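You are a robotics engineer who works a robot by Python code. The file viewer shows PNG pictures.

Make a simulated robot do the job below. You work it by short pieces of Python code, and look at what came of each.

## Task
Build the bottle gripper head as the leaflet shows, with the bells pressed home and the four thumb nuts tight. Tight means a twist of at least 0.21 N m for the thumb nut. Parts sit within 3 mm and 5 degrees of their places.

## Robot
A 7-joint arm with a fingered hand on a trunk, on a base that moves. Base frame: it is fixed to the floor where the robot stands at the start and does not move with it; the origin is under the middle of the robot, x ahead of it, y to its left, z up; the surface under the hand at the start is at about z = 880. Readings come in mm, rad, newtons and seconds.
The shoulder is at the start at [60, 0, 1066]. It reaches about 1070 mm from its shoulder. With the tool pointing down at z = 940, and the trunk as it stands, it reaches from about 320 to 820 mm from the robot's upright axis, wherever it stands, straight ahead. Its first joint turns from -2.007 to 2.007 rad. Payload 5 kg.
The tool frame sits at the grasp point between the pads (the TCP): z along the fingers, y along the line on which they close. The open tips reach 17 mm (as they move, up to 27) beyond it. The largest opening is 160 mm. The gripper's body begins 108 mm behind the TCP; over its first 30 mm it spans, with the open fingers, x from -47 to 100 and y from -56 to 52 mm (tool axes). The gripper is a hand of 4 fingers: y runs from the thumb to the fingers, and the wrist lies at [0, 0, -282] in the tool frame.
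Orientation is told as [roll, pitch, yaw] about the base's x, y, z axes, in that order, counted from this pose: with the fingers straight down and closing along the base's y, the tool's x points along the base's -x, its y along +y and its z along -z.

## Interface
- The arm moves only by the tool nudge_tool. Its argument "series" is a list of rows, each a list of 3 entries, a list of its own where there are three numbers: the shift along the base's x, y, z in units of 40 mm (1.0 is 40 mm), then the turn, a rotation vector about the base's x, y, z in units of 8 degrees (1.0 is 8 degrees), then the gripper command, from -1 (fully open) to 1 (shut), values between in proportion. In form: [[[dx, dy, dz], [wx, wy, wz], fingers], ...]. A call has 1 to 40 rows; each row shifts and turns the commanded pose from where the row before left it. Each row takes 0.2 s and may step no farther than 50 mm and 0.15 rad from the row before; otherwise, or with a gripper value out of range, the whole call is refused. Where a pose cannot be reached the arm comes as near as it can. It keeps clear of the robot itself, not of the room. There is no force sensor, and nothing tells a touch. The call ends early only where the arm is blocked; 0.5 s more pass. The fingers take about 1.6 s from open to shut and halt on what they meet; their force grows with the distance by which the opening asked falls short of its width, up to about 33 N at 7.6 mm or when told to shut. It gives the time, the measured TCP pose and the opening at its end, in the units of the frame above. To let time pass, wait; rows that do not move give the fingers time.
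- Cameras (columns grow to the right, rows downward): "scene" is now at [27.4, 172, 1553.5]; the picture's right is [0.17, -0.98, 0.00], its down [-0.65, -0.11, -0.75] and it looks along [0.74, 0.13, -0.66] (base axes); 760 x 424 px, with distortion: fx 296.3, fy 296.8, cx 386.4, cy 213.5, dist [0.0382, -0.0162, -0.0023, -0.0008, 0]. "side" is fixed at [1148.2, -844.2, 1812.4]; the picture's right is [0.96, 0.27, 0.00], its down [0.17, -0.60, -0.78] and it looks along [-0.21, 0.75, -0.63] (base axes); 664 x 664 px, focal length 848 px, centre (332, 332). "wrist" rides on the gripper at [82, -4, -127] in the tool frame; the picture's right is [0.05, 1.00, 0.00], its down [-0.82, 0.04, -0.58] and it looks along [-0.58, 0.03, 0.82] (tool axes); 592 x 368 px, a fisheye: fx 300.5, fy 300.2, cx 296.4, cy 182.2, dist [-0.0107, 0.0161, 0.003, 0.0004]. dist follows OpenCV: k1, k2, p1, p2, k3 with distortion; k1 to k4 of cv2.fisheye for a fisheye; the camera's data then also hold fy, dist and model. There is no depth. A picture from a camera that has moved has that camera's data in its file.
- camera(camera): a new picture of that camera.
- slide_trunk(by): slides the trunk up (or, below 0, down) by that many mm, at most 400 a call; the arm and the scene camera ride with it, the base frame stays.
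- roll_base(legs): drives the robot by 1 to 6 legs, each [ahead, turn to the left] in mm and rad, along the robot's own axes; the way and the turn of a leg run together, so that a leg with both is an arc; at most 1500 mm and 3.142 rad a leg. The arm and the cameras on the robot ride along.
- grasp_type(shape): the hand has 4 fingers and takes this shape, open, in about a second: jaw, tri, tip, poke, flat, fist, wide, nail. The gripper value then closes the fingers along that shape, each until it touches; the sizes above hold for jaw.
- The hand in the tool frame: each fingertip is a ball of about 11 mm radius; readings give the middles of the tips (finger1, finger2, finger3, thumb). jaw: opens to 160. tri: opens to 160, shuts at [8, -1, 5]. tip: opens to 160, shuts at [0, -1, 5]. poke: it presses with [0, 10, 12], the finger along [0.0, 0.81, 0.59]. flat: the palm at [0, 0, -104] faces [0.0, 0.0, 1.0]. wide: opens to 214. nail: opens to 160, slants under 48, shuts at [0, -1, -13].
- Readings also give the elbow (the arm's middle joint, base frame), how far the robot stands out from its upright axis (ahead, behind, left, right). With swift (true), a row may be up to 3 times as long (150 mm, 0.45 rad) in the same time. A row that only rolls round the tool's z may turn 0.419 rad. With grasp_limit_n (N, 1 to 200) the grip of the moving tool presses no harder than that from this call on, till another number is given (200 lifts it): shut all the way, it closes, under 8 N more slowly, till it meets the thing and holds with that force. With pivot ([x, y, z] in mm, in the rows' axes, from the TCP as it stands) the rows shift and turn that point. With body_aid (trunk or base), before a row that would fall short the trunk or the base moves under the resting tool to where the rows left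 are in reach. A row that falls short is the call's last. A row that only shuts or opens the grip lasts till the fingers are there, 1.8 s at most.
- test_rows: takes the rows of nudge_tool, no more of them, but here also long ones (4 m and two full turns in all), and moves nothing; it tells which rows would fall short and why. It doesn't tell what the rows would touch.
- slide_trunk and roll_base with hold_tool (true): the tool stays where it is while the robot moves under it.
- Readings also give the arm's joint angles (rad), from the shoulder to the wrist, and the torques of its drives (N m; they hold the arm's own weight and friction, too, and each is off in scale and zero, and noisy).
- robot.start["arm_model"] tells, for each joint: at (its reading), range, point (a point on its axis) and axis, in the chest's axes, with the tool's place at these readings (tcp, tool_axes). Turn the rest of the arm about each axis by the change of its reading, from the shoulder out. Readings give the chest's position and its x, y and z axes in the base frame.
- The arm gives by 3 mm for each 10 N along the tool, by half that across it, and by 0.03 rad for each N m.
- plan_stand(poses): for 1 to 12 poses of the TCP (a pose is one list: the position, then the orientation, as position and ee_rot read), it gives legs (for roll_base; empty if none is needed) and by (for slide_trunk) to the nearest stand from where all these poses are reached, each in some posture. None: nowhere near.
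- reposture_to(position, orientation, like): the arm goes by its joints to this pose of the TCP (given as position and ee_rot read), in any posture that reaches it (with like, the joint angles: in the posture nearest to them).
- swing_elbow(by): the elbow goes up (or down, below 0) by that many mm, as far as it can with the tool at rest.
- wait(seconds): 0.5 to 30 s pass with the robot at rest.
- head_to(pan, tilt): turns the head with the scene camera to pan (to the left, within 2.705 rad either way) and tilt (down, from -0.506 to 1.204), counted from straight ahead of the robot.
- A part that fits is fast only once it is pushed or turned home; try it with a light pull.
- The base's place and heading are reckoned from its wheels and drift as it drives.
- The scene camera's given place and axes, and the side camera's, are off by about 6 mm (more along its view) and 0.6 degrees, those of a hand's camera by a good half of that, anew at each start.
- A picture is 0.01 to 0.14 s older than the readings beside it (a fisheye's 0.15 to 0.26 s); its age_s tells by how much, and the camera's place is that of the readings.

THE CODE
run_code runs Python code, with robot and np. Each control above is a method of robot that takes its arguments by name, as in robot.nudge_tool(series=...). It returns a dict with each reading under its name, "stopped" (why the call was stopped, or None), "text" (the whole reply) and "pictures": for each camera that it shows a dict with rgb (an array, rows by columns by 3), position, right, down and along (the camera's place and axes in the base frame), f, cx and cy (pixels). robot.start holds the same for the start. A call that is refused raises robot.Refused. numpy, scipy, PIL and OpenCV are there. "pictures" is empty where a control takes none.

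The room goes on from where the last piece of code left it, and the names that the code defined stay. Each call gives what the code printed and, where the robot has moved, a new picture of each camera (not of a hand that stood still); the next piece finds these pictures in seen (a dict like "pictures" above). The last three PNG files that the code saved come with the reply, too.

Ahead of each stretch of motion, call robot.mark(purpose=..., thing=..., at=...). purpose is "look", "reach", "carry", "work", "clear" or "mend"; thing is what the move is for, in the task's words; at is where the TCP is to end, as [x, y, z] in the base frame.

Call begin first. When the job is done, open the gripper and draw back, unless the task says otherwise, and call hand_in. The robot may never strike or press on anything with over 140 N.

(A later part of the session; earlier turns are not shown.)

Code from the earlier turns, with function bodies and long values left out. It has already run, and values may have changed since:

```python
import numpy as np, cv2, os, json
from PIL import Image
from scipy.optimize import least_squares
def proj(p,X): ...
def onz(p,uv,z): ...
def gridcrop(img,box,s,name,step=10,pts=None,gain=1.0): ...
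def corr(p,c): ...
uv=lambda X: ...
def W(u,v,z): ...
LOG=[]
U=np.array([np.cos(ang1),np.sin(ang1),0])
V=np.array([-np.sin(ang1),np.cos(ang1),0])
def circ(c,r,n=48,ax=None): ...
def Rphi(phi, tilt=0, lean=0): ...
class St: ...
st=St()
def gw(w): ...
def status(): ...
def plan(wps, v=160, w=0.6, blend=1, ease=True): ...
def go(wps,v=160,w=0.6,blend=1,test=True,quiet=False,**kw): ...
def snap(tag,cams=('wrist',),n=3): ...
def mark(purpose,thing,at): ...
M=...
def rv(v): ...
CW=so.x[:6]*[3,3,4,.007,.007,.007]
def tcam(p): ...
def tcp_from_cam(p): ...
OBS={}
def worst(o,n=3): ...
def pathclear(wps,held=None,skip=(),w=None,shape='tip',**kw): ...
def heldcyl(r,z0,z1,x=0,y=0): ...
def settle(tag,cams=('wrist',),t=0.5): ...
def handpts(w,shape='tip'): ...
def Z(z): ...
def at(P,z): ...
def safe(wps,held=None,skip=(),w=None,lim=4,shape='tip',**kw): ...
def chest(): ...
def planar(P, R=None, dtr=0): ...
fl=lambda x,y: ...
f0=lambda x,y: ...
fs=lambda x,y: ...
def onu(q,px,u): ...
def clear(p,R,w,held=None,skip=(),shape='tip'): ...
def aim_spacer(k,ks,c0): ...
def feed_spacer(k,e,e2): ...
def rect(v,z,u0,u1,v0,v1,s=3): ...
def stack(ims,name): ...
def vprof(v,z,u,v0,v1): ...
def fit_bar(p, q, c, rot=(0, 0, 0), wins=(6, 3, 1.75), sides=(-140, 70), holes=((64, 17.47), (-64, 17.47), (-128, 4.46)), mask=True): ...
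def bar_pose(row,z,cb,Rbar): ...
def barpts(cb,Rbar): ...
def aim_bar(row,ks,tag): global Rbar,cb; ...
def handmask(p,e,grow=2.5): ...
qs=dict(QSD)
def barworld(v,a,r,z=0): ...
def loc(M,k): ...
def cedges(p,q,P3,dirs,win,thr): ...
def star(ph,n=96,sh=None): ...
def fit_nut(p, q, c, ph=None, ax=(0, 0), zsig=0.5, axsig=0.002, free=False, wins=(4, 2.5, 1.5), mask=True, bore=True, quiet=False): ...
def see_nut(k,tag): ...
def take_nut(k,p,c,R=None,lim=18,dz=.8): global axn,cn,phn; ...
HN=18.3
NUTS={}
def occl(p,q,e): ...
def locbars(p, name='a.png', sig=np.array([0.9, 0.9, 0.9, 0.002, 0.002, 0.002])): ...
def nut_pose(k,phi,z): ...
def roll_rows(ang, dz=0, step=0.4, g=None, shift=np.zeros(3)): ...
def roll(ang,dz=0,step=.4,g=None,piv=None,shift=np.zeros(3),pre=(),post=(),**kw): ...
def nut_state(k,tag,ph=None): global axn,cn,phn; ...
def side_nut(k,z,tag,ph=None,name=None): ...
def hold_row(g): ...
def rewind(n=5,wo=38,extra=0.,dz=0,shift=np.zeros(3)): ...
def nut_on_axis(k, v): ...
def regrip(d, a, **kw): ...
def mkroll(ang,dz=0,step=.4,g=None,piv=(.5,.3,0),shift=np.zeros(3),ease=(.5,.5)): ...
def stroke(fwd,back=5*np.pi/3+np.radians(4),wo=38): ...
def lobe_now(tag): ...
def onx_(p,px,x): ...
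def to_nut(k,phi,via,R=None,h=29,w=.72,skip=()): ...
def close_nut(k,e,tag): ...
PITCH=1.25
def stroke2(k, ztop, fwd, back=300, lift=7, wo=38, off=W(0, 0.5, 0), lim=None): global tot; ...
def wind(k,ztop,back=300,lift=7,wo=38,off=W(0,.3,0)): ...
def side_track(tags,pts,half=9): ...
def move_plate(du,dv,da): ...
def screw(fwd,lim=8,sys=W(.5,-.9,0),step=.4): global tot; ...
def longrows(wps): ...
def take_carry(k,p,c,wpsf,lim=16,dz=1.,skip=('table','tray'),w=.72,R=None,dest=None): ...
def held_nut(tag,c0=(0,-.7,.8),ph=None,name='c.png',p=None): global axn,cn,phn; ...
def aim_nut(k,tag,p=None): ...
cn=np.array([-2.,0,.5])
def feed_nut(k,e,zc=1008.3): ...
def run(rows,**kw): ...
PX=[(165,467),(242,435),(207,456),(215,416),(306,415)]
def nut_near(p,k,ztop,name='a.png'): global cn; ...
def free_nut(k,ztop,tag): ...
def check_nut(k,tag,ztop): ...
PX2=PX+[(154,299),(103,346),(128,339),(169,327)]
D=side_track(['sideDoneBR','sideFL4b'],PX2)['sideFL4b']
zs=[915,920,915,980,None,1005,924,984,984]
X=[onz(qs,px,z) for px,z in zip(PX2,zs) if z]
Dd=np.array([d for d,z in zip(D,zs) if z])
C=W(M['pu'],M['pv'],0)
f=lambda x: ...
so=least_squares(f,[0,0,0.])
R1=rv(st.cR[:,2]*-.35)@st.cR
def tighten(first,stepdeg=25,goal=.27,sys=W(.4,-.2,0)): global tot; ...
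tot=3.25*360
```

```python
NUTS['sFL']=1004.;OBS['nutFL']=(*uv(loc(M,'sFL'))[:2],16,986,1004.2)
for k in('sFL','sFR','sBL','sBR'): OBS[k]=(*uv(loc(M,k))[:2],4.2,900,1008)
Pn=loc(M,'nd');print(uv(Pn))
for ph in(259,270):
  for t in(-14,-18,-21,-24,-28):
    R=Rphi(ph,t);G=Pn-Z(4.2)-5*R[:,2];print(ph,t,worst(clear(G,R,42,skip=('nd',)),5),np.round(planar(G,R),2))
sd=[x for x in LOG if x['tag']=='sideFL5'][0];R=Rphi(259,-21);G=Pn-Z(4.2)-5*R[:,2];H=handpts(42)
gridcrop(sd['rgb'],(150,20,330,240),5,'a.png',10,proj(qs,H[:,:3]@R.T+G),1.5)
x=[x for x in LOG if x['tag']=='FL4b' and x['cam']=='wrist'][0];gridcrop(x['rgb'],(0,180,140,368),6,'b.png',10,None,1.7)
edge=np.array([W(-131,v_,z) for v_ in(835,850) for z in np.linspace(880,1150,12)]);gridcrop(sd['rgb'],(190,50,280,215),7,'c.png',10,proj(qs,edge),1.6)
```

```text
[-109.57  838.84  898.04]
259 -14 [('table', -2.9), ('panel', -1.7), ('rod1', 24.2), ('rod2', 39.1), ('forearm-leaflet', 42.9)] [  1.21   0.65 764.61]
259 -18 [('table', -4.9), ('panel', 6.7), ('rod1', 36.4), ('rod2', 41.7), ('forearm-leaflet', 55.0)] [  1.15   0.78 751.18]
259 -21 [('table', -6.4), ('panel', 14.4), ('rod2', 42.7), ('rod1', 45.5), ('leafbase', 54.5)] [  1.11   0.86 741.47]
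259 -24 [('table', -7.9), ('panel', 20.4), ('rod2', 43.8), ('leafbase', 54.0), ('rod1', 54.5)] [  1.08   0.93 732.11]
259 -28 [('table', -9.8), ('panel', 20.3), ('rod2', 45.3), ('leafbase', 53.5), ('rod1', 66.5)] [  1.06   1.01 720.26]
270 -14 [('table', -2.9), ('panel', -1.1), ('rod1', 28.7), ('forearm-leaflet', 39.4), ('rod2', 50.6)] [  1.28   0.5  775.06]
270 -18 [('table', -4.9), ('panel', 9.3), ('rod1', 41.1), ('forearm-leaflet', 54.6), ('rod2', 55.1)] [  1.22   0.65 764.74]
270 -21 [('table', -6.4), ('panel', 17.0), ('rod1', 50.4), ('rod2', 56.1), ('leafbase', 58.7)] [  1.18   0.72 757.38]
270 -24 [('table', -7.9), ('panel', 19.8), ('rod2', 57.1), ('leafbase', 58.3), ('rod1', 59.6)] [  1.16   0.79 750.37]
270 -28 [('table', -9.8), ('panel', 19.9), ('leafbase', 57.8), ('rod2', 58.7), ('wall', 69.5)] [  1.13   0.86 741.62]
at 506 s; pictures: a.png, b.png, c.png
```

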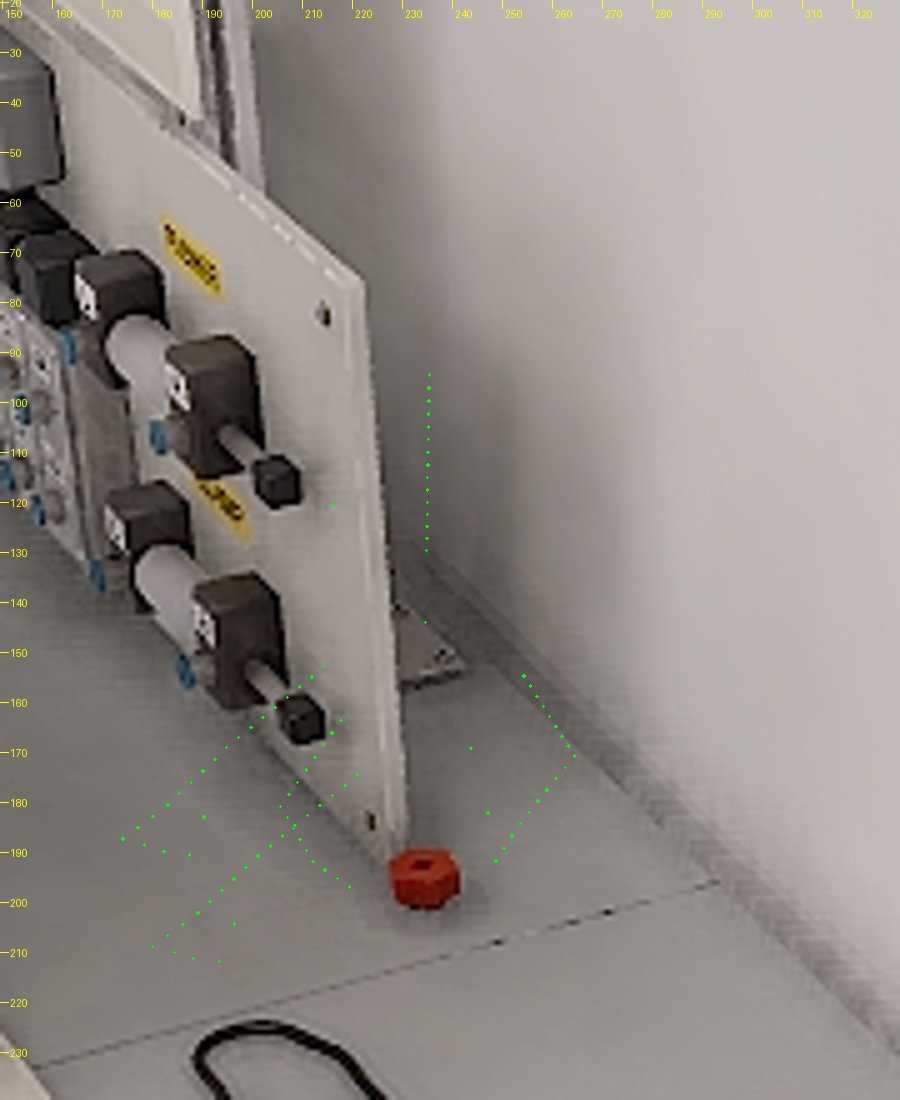

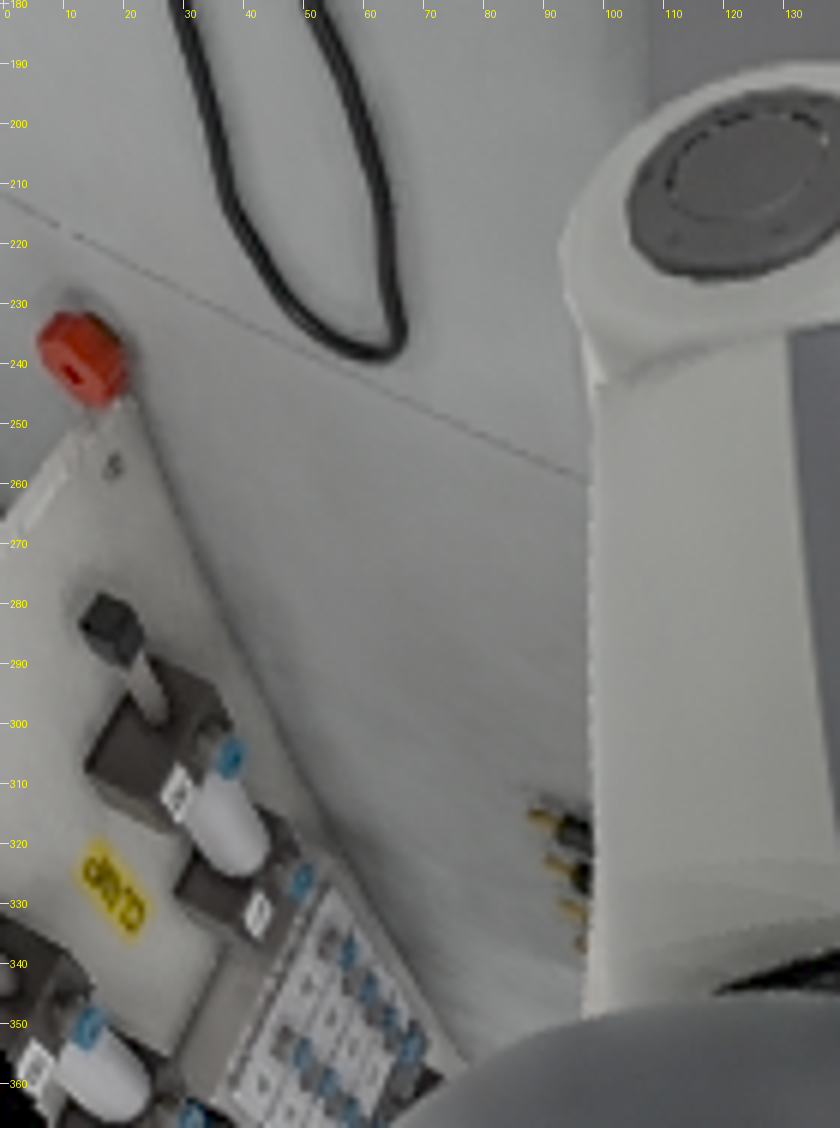

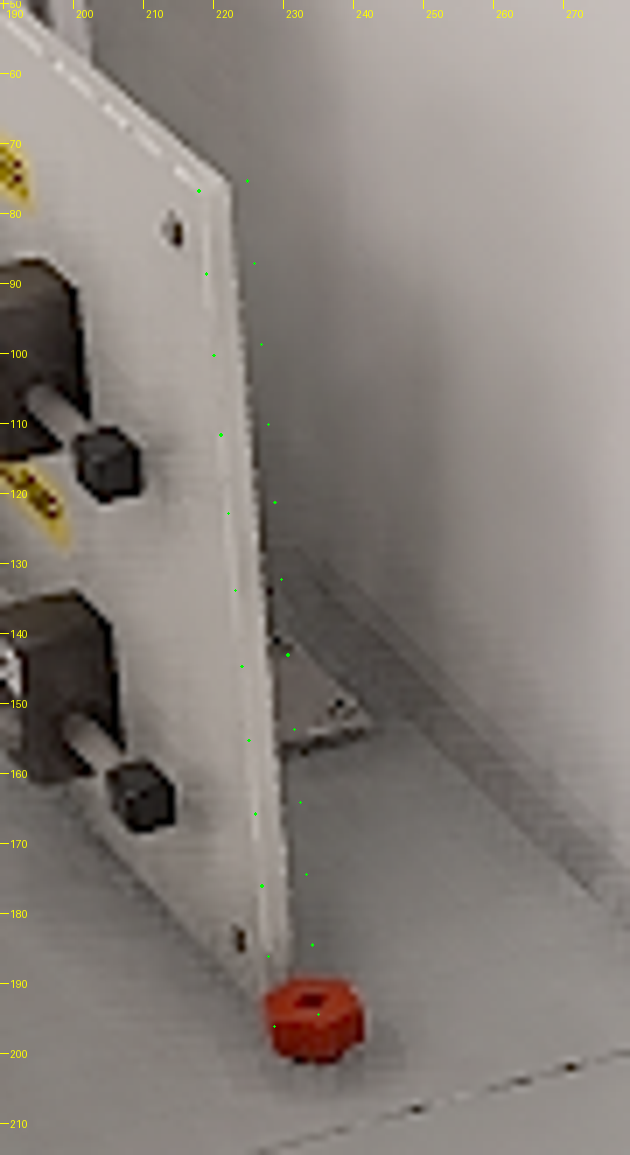

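```python
Rn=Rphi(259,-21,-2);Gn=Pn-Z(4.2)-5*Rn[:,2]+.3*Rn[:,1];Hn=Gn-30*Rn[:,2]
g42=gw(42);g0=st.g;st.g=g42
wps=[(st.cp+Z(12),None,None,50),(st.cp+Z(38)+W(-4,10,0),Rphi(58),None,110),(W(250,600,1050),Rphi(125),None),(W(170,740,1030),Rphi(190,-6),None),(W(40,815,985),Rphi(243,-17,-1),None),(Hn-35*Rn[:,2]+W(12,0,0),Rn,None),(Hn,None,None,70)]
print(worst(pathclear(wps,skip=('nutFL','sFL','spsFL','barF','barB'),w=42),6))
rows,P_,R_,g_=plan(wps,160,.72,1);print(len(rows),robot.test_rows(series=rows)['text'][:300]);st.g=g0
```

```text
[('bellB1', 14.4), ('nd', 18.1), ('sBL', 19.0), ('bellB2', 20.6), ('panel', 22.2), ('bellF1', 23.0)]
33 every row is in reach
fingertips at the last pose, as now bent (base frame): [[477.0, 572.0, 914.0], [522.0, 636.0, 921.0], [447.0, 619.0, 936.0], [561.0, 661.0, 923.0]]
at 506 s; pictures: scene, wrist, side
```

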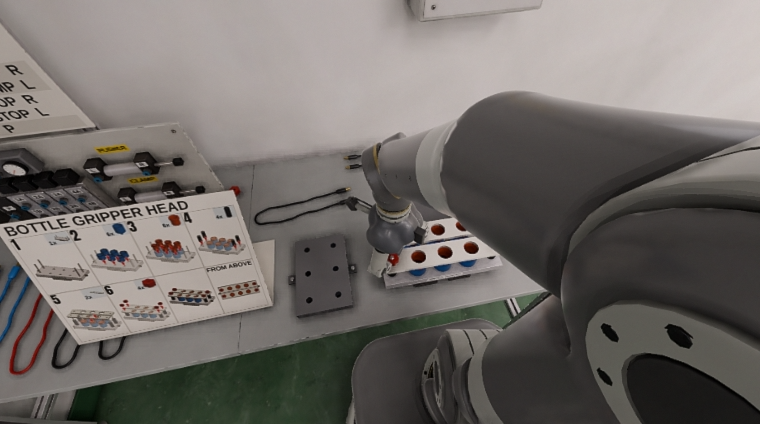

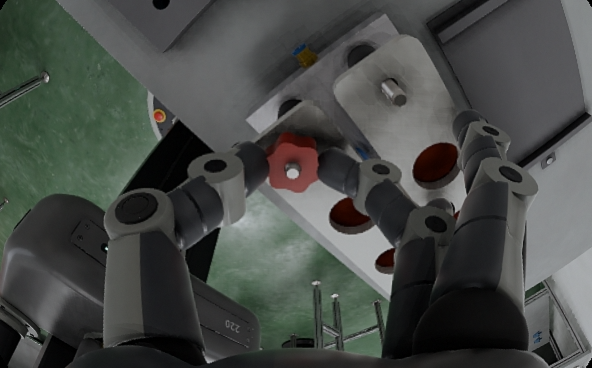

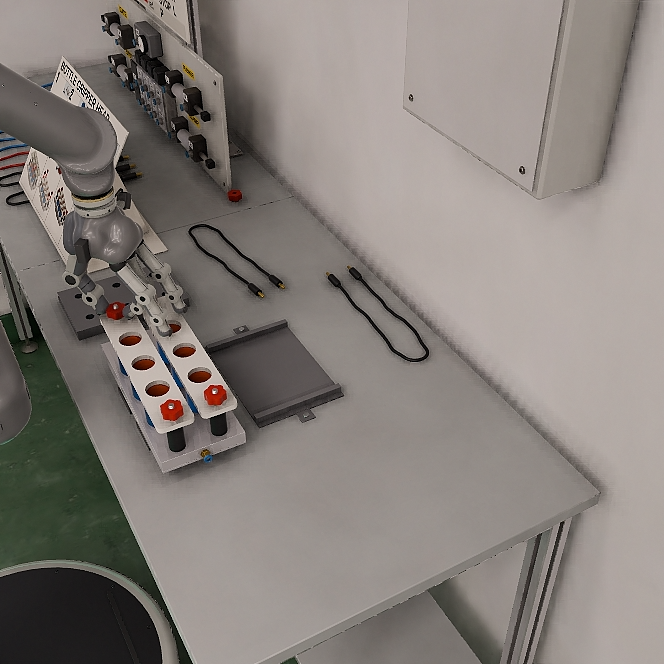

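```python
mark('clear','thumb nut',st.cp+Z(35))
run([hold_row(g42)],grasp_limit_n=14);st.g=g42
wps=wps[:4]+[(W(50,810,990),Rphi(243,-17,-1),None),(W(-20,826,966),Rn,None,120)]
print(worst(pathclear(wps,skip=('nutFL','sFL','spsFL','barF','barB'),w=42),4))
mark('reach','thumb nut',Gn);go(wps,w=.72)
def arm_clear(P=None,R=None):
    el=np.array(st.r['elbow']);wr=(st.p if P is None else P)-282*(st.R if R is None else R)[:,2]
    X=np.vstack([el+(wr-el)*t for t in np.linspace(0,1,40)]);X=np.c_[X@U,X@V,X[:,2]];a=np.array([446,892.]);b=np.array([602,1146.]);t=np.clip(((X[:,1:]-a)@(b-a))/((b-a)@(b-a)),0,1);dv=np.linalg.norm(X[:,1:]-a-t[:,None]*(b-a),axis=1)
    c,A=chest();sh=c+A@[60,0,0];d=(wr-sh)/np.linalg.norm(wr-sh);e=el-sh;e-=d*(e@d);up=Z(1)-d*d[2];up/=np.linalg.norm(up)
    print('elbow',uv(el),'swing to left %.0f deg'%np.degrees(np.arctan2(e@np.cross(up,d),e@up)),'forearm-leaflet %.0f'%(np.hypot(np.maximum(X[:,0]-13,0),dv)-58).min())
arm_clear()
p=settle('wayNd');q=corr(p,CW);edge=np.array([W(-131,v_,z) for v_ in(835,843) for z in np.linspace(880,1150,19)])
gridcrop(p['rgb'],(0,0,592,368),2,'a.png',20,proj(q,np.vstack([edge,circ(Pn,16,12)])),1.4)
side_nut('sFL',1003,'sideDoneFL',name='b.png')
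```

```text
tcp [ 308.77  456.81 1002.5 ] phi 46.1 err [-0.38 -0.61 -2.01] rerr(mrad) [-3.  4.  4.] w 43.0 q [0.201, -0.192, 0.407, 2.517, -0.138, 0.937, 0.639] stop None
t7 -0.07
[('bellB1', 14.4), ('sBL', 18.9), ('bellB2', 20.6), ('bellF1', 23.0)]
tcp [-19.8  825.67 963.3 ] phi -100.1 err [ 0.2  -0.33 -2.7 ] rerr(mrad) [ 5. -4.  4.] w 43.0 q [-0.026, 1.033, 0.834, 1.126, -0.78, 1.161, -2.594] stop None
elbow [ 338.42  529.28 1319.  ] swing to left -40 deg forearm-leaflet 161
side: nut top over bar 17.65 off [0.12 0.59] lobe 35.2 71
at 515 s; pictures: scene, wrist, side, a.png, b.png
```

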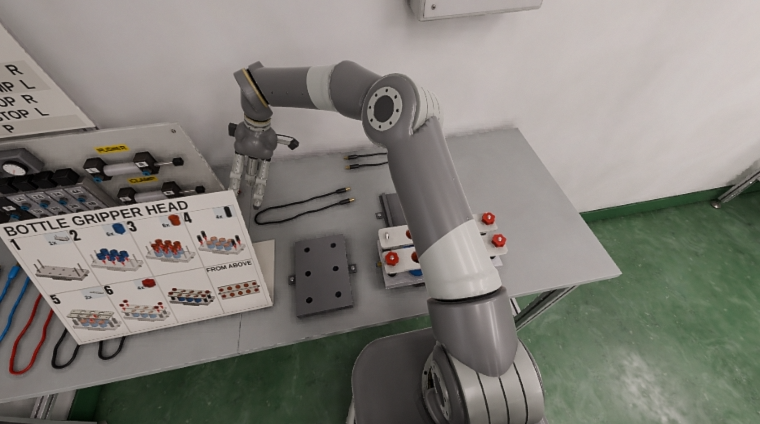

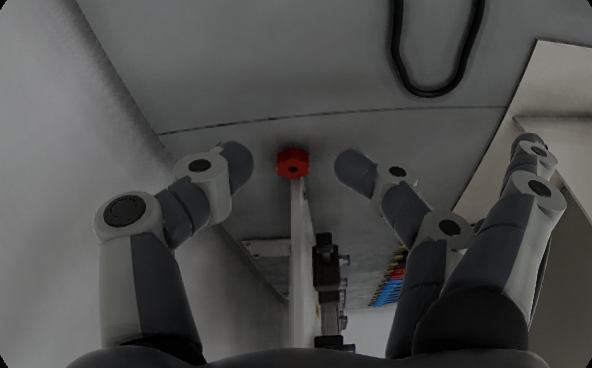

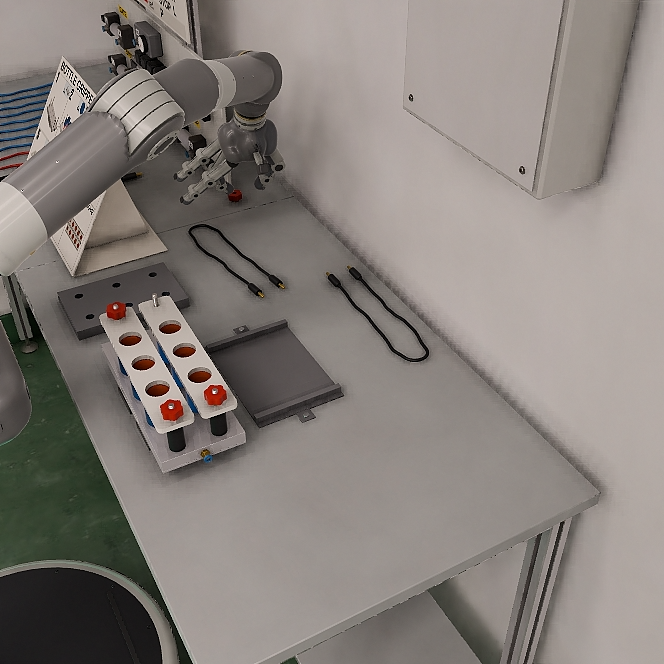

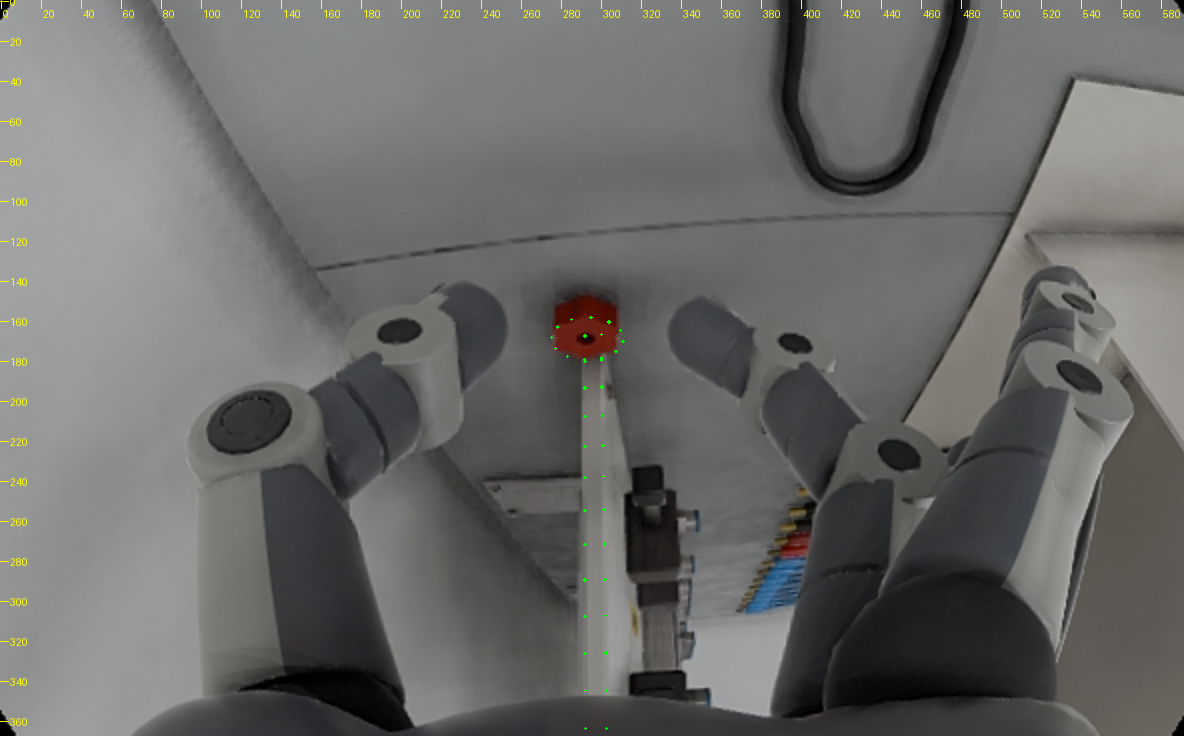

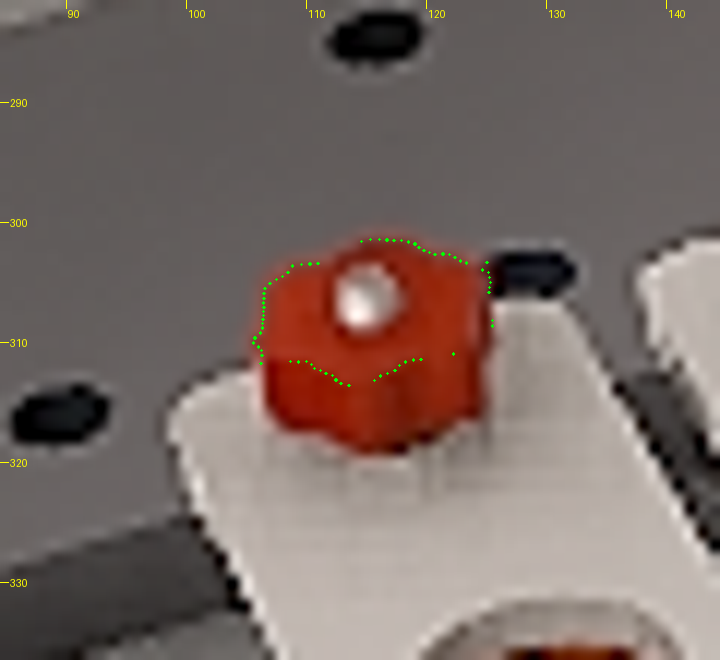

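```python
st.cp=st.cp+Z(-1.5)
wps=[(Hn+W(14,-2,16),None,None,90),(Hn,None,None,50)];safe(wps,w=42);go(wps);arm_clear()
p,c,ph=see_nut('nd','preNd')
ct,axt,pht,E=fit_nut(p,tcam(p),tcp_from_cam(p)[1].T@(c-tcp_from_cam(p)[0]),None,ax=(np.radians(-21),0),zsig=5,axsig=.3,quiet=True);print('in tool',ct,np.degrees(axt))
sc=snap('sceneNd',('scene',),n=6);gridcrop(sc['rgb'],(150,60,310,215),7,'b.png',10,None,1.3)
```

```text
clearance [('nd', 18.1), ('panel', 22.2), ('table', 24.7)]
tcp [-96.13 835.97 925.3 ] phi -100.2 err [ 0.96 -1.39 -1.2 ] rerr(mrad) [ 5. -3.  2.] w 43.0 q [-0.229, 1.189, 0.778, 0.857, -0.817, 1.215, -2.588] stop None
elbow [ 266.03  538.06 1260.4 ] swing to left -41 deg forearm-leaflet 103
nut [-108.41  839.23  897.07] tilt [-0.01 -0.03] lobe 51.1 shape [14.79  1.18] res 0.17 77 81
nut from tcp [-14.44   2.8  -29.15] cmd [-11.33   1.87 -29.43]
in tool [-3.54 -1.01 32.69] [20.59 -1.99]
at 517 s; pictures: scene, wrist, side, c.png, b.png
```

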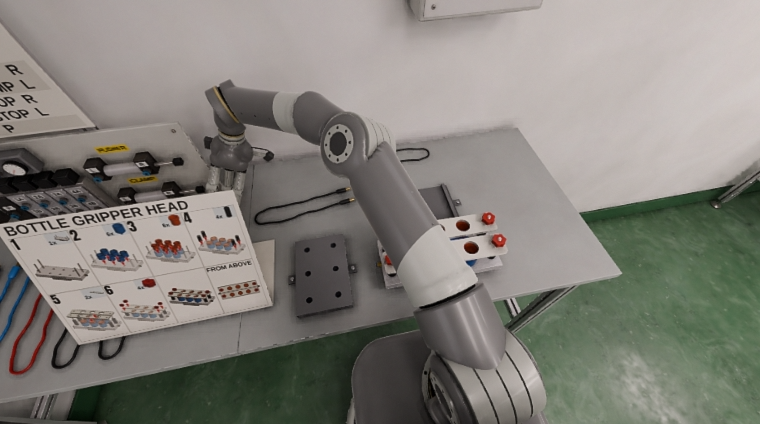

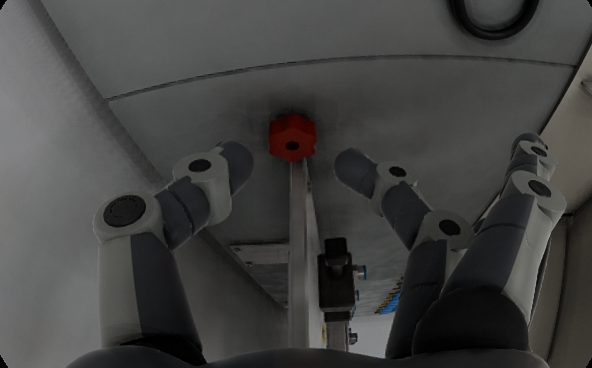

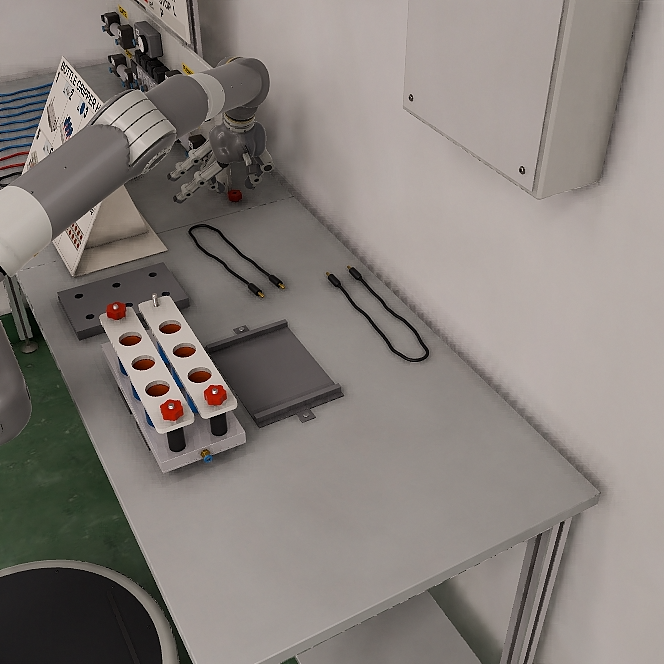

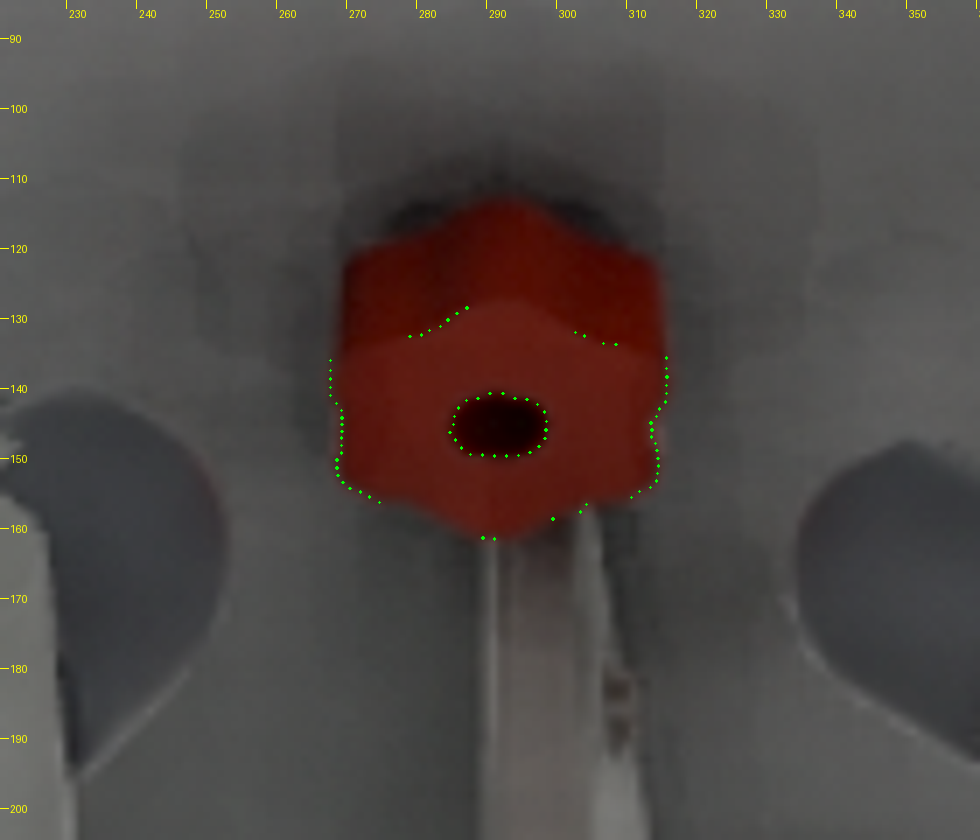

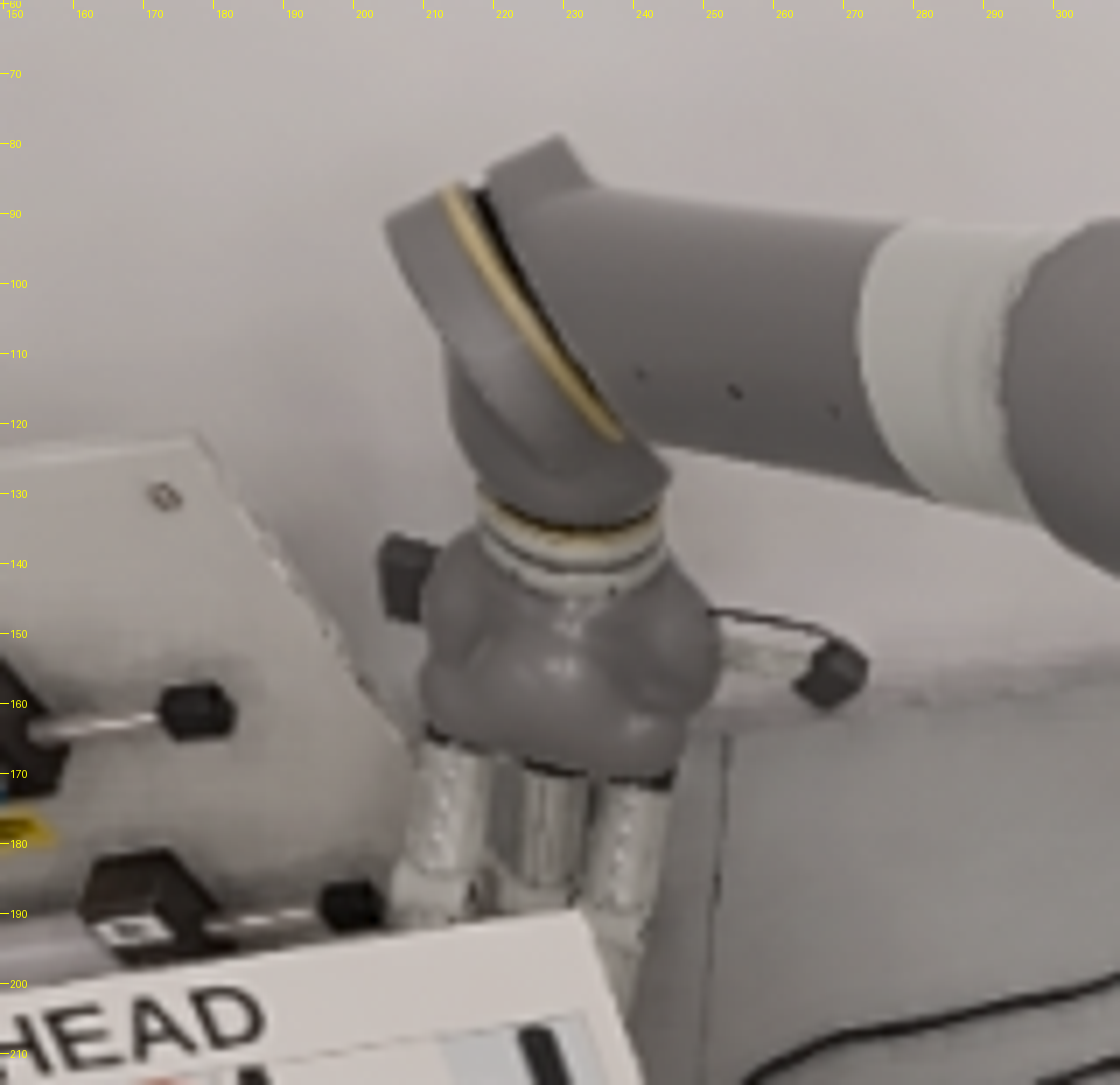

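```python
tp,Rt=tcp_from_cam(p);c2=Rt.T@(c-tp);print(c2,ct);cm=(c2+ct)/2
tgt=np.array([-1.5,.2,1.1]);d=st.cR@(cm-tgt)+W(.4,-.3,0);print(uv(st.cp+d),uv(Gn))
G=st.cp+d;wps=[(G-14*Rn[:,2],None,gw(38),30),(G,None,None,25)];safe(wps,skip=('nd','table'),w=40)
go(wps)
p=settle('atNd');ct,axt,pht,E=fit_nut(p,tcam(p),tgt,0.,ax=(np.radians(21),np.radians(-2)),zsig=2,axsig=.02,quiet=True,wins=(6,4,2.5,1.5));print('in tool',ct,np.degrees(axt),np.degrees(pht),len(E),st.r['fingertips'])
gridcrop(p['rgb'],(225,100,365,220),7,'c.png',10,E,1.9)
```

```text
[-3.4  -1.03 32.46] [-3.54 -1.01 32.69]
[-109.55  839.68  897.8 ] [-107.84  838.38  898.51]
clearance [('panel', 10.1), ('rod2', 40.9), ('rod1', 45.1)]
tcp [-109.18  839.93  900.7 ] phi -100.2 err [0.37 0.25 2.9 ] rerr(mrad) [ 8. -2.  2.] w 37.3 q [-0.269, 1.246, 0.764, 0.792, -0.82, 1.203, -2.592] stop None
in tool [0.48 0.81 2.48] [20.18 -1.61] -1.4972259791591693 54 [[30.0, 125.3, -15.2], [0.0, 29.8, 6.5], [-29.8, 121.7, -13.0], [0.6, -30.4, 3.1]]
at 519 s; pictures: scene, wrist, side, c.png
```

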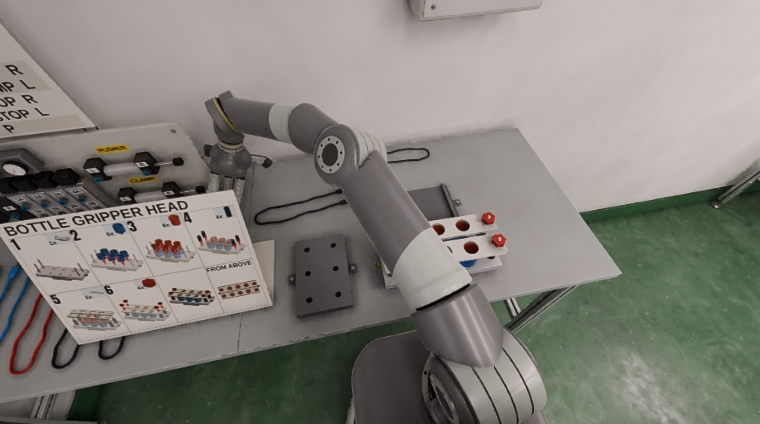

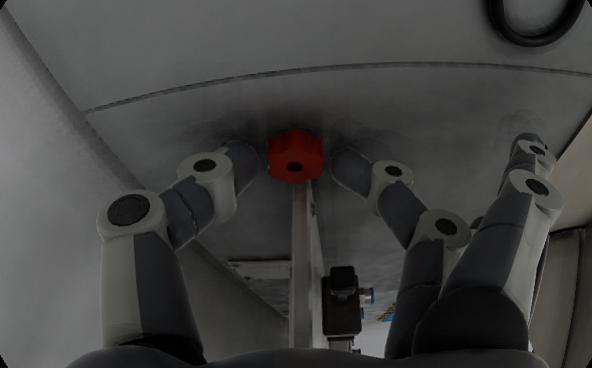

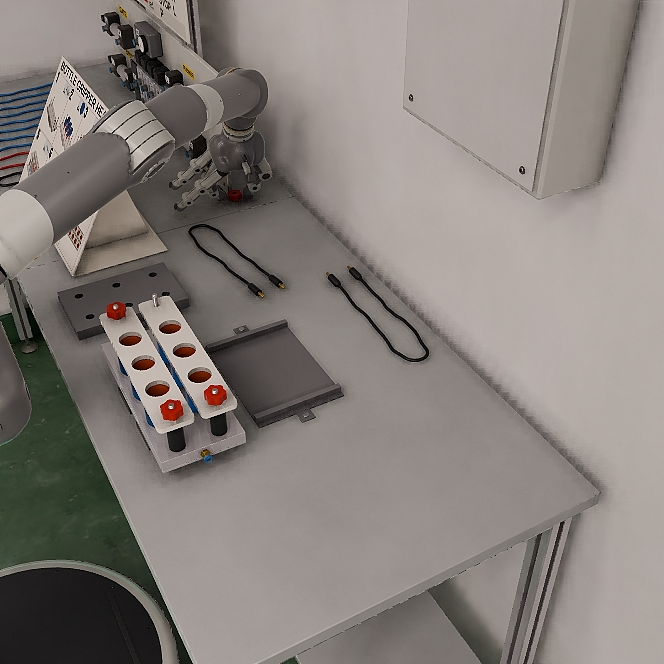

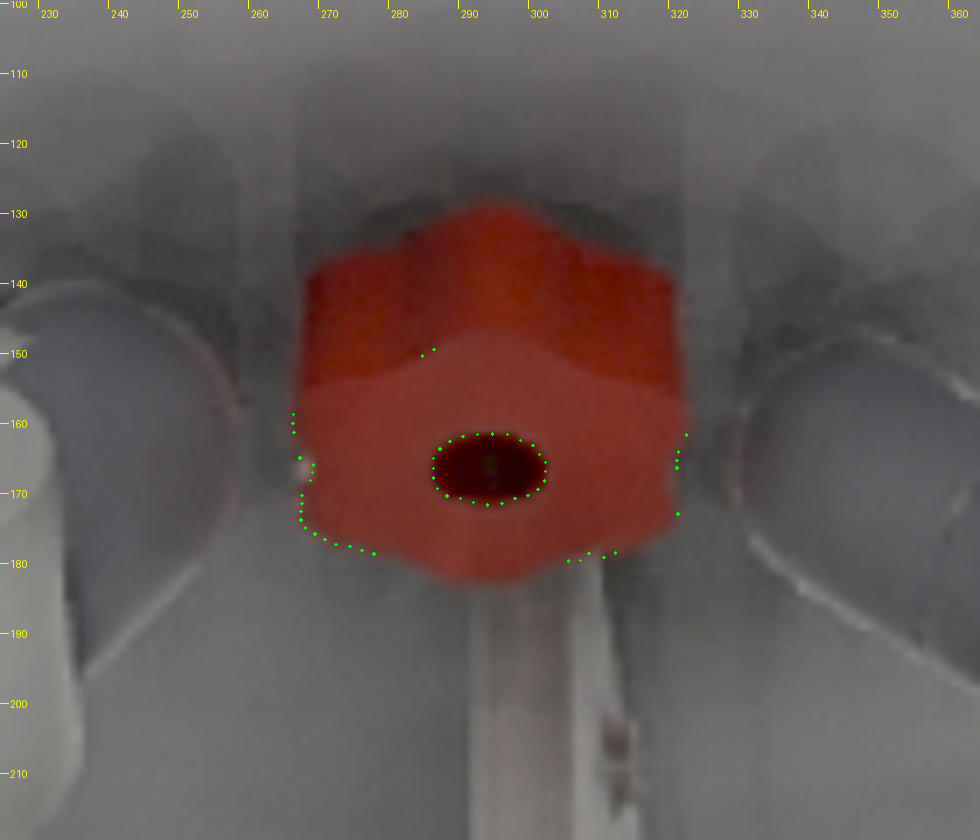

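```python
cn=np.array([-1.3,.5,1.2]);axn=np.tan(np.radians([20.5,-1.8]));phn=0.
def tilt_pose(k,phi,zbot,cn,axn):
    a=np.r_[axn,1];a/=np.linalg.norm(a);R0=Rphi(phi);w=np.cross(a,[0,0,1.]);R=R0@rv(w/np.linalg.norm(w)*np.arcsin(np.linalg.norm(w)))
    return at(loc(M,k),zbot)-R@(cn+HN*a),R
keep=(st.cp.copy(),st.g)
dG=st.cR@np.array([2.,.5,1.4]);st.cp=st.cp+dG;st.g=1.
for ph_ in(232,240,246):
    Hs,Rs_=tilt_pose('sBL',ph_,1015,cn,axn);print(ph_,uv(Hs),(Rs_@np.r_[axn,1]).round(3),np.round(planar(Hs,Rs_),2),np.round(planar(Hs-Z(20),Rs_),2),worst(clear(Hs-Z(20),Rs_,27,skip=('sBL','spsBL')),3))
    wps=[(st.cp+Z(7)+W(1,0,0),None,None,30),(st.cp+W(22,-3,45),None,None,90),(W(60,805,1005),None,None),(W(230,650,1048),Rs_,None),(at(Hs,1044)+W(-12,25,0),None,None),(Hs,None,None,50)]
    rows,P_,R_,g_=plan(wps,160,.7,1);print(worst(pathclear(wps,heldcyl(18,-4,22),('nd','table'),27),4),len(rows),robot.test_rows(series=[[(dG/40).tolist(),[0,0,0],1.]]+rows+[[[0,0,-.5],[0,0,0],1.]])['text'][:200])
st.cp,st.g=keep
```

```text
232 [ 311.29  520.94 1033.95] [-0.    0.   -1.07] [ -0.19   2.5  322.25] [ -0.15   2.52 313.17] [('barF', 11.9), ('barB', 12.3), ('nutFL', 15.6)]
[('panel', -0.4), ('sBL', 1.5), ('barB', 22.2), ('nutFL', 23.1)] 24 every row is in reach
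fingertips at the last pose, as now bent (base frame): [[471.0, 86.0, 1021.0], [562.0, 131.0, 1008.0], [468.0, 143.0, 1040.0], [623.0, 137.0, 1010.0]]
240 [ 311.36  521.17 1033.95] [-0.    0.   -1.07] [ -0.16   2.46 333.54] [ -0.12   2.49 324.77] [('barF', 6.0), ('nutFL', 11.9), ('barB', 12.3)]
[('panel', -0.4), ('sBL', 1.6), ('nutFL', 17.8), ('barB', 22.2)] 24 every row is in reach
fingertips at the last pose, as now bent (base frame): [[479.0, 69.0, 1021.0], [563.0, 127.0, 1009.0], [468.0, 125.0, 1040.0], [622.0, 141.0, 1010.0]]
246 [ 311.39  521.34 1033.95] [-0.    0.   -1.07] [ -0.13   2.44 342.53] [ -0.09   2.46 334.  ] [('barF', 6.2), ('nutFL', 9.0), ('barB', 12.3)]
[('panel', -0.4), ('sBL', 1.7), ('nutFL', 14.8), ('sFL', 19.4)] 24 every row is in reach
fingertips at the last pose, as now bent (base frame): [[487.0, 58.0, 1021.0], [563.0, 124.0, 1008.0], [469.0, 112.0, 1040.0], [621.0, 144.0, 1010.0]]
at 519 s; pictures: scene, wrist, side
```

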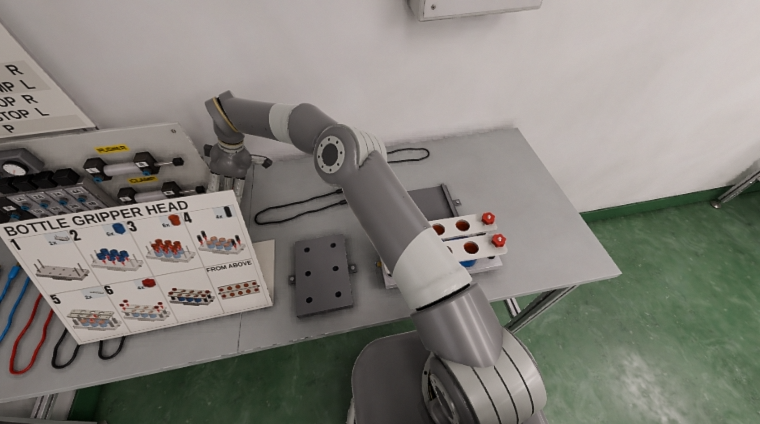

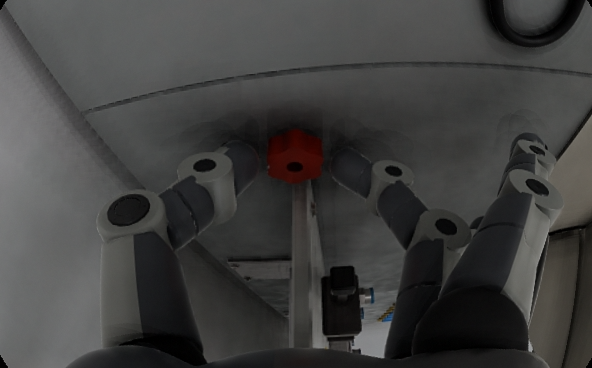

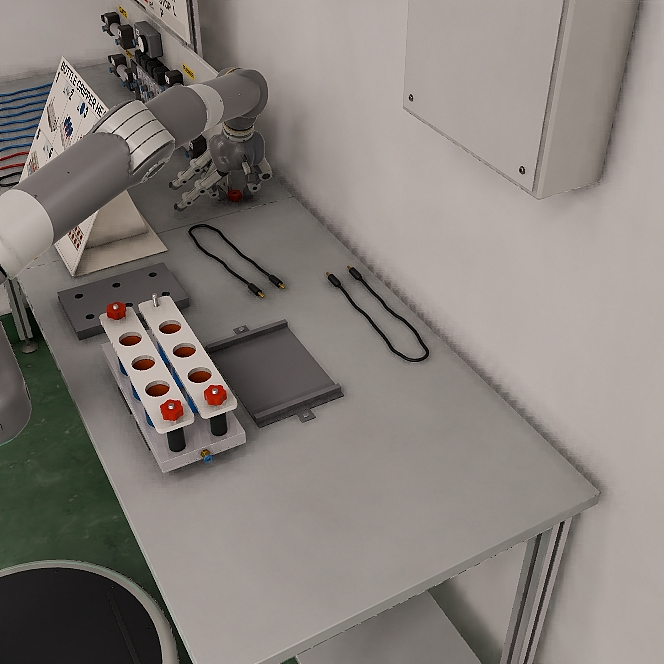

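```python
import inspect
status();print(st.r['fingertips'],st.r.keys());print(NUTS, cn, axn, phn, list(OBS.keys()))
print([ (x['tag'],x['cam']) for x in LOG[-12:]])
```

```text
tcp [-109.1   839.72  900.9 ] phi -100.1 err [0.45 0.04 3.1 ] rerr(mrad) [ 9. -2.  2.] w 37.0 q [-0.267, 1.246, 0.764, 0.796, -0.82, 1.199, -2.59] stop None
[[30.0, 125.3, -15.2], [0.0, 29.8, 6.5], [-29.8, 121.7, -13.0], [0.6, -30.4, 3.1]] dict_keys(['stopped', 'text', 'time_s', 'position', 'ee_rot', 'grip_width', 'shape', 'fingertips', 'joint angles', 'joint torques', 'elbow', 'trunk travel left (down, up)', 'robot x, y, heading', 'stands out', 'chest position', 'chest axes', 'head pan, tilt', 'pictures'])
{'sFR': 1004.2, 'sBR': 1004.0, 'sFL': 1004.0} [-1.3  0.5  1.2] [ 0.37 -0.03] 0.0 ['nd', 'sFL', 'sFR', 'sBL', 'sBR', 'bellF3', 'bellF2', 'bellF1', 'bellB3', 'bellB2', 'bellB1', 'spsFR', 'spsBR', 'spsFL', 'spsBL', 'nutFR', 'nutBR', 'nutFL']
[('FL4', 'wrist'), ('sideFL4', 'side'), ('FL4b', 'wrist'), ('sideFL4b', 'side'), ('FL4c', 'wrist'), ('FL5', 'wrist'), ('sideFL5', 'side'), ('wayNd', 'wrist'), ('sideDoneFL', 'side'), ('preNd', 'wrist'), ('sceneNd', 'scene'), ('atNd', 'wrist')]
at 519 s; pictures: none, as the robot has not moved
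```

```python
p=snap('atNd2');gridcrop(p['rgb'],(0,0,592,368),2,'a.png',20,None,1.2)
gridcrop(p['rgb'],(225,100,365,220),7,'c.png',10,None,1.4)
sd=snap('sideAtNd',('side',));Image.fromarray(sd['rgb']).save('b.png')
c,ax,f,E=fit_nut(p,tcam(p),np.array([.48,.81,2.48]),None,ax=tuple(axn),zsig=1.,axsig=.05,wins=(3,2,1.5))
print(uv(st.cp),uv(dG),st.cR.T@dG)
```

```text
nut [0.33 0.79 2.76] tilt [19.88 -1.27] lobe 58.8 shape [14.78  1.15] res 0.22 41 51
[-109.55  839.68  897.8 ] [ 1.24 -0.8  -2.01] [2.  0.5 1.4]
at 519 s; pictures: a.png, c.png, b.png
```

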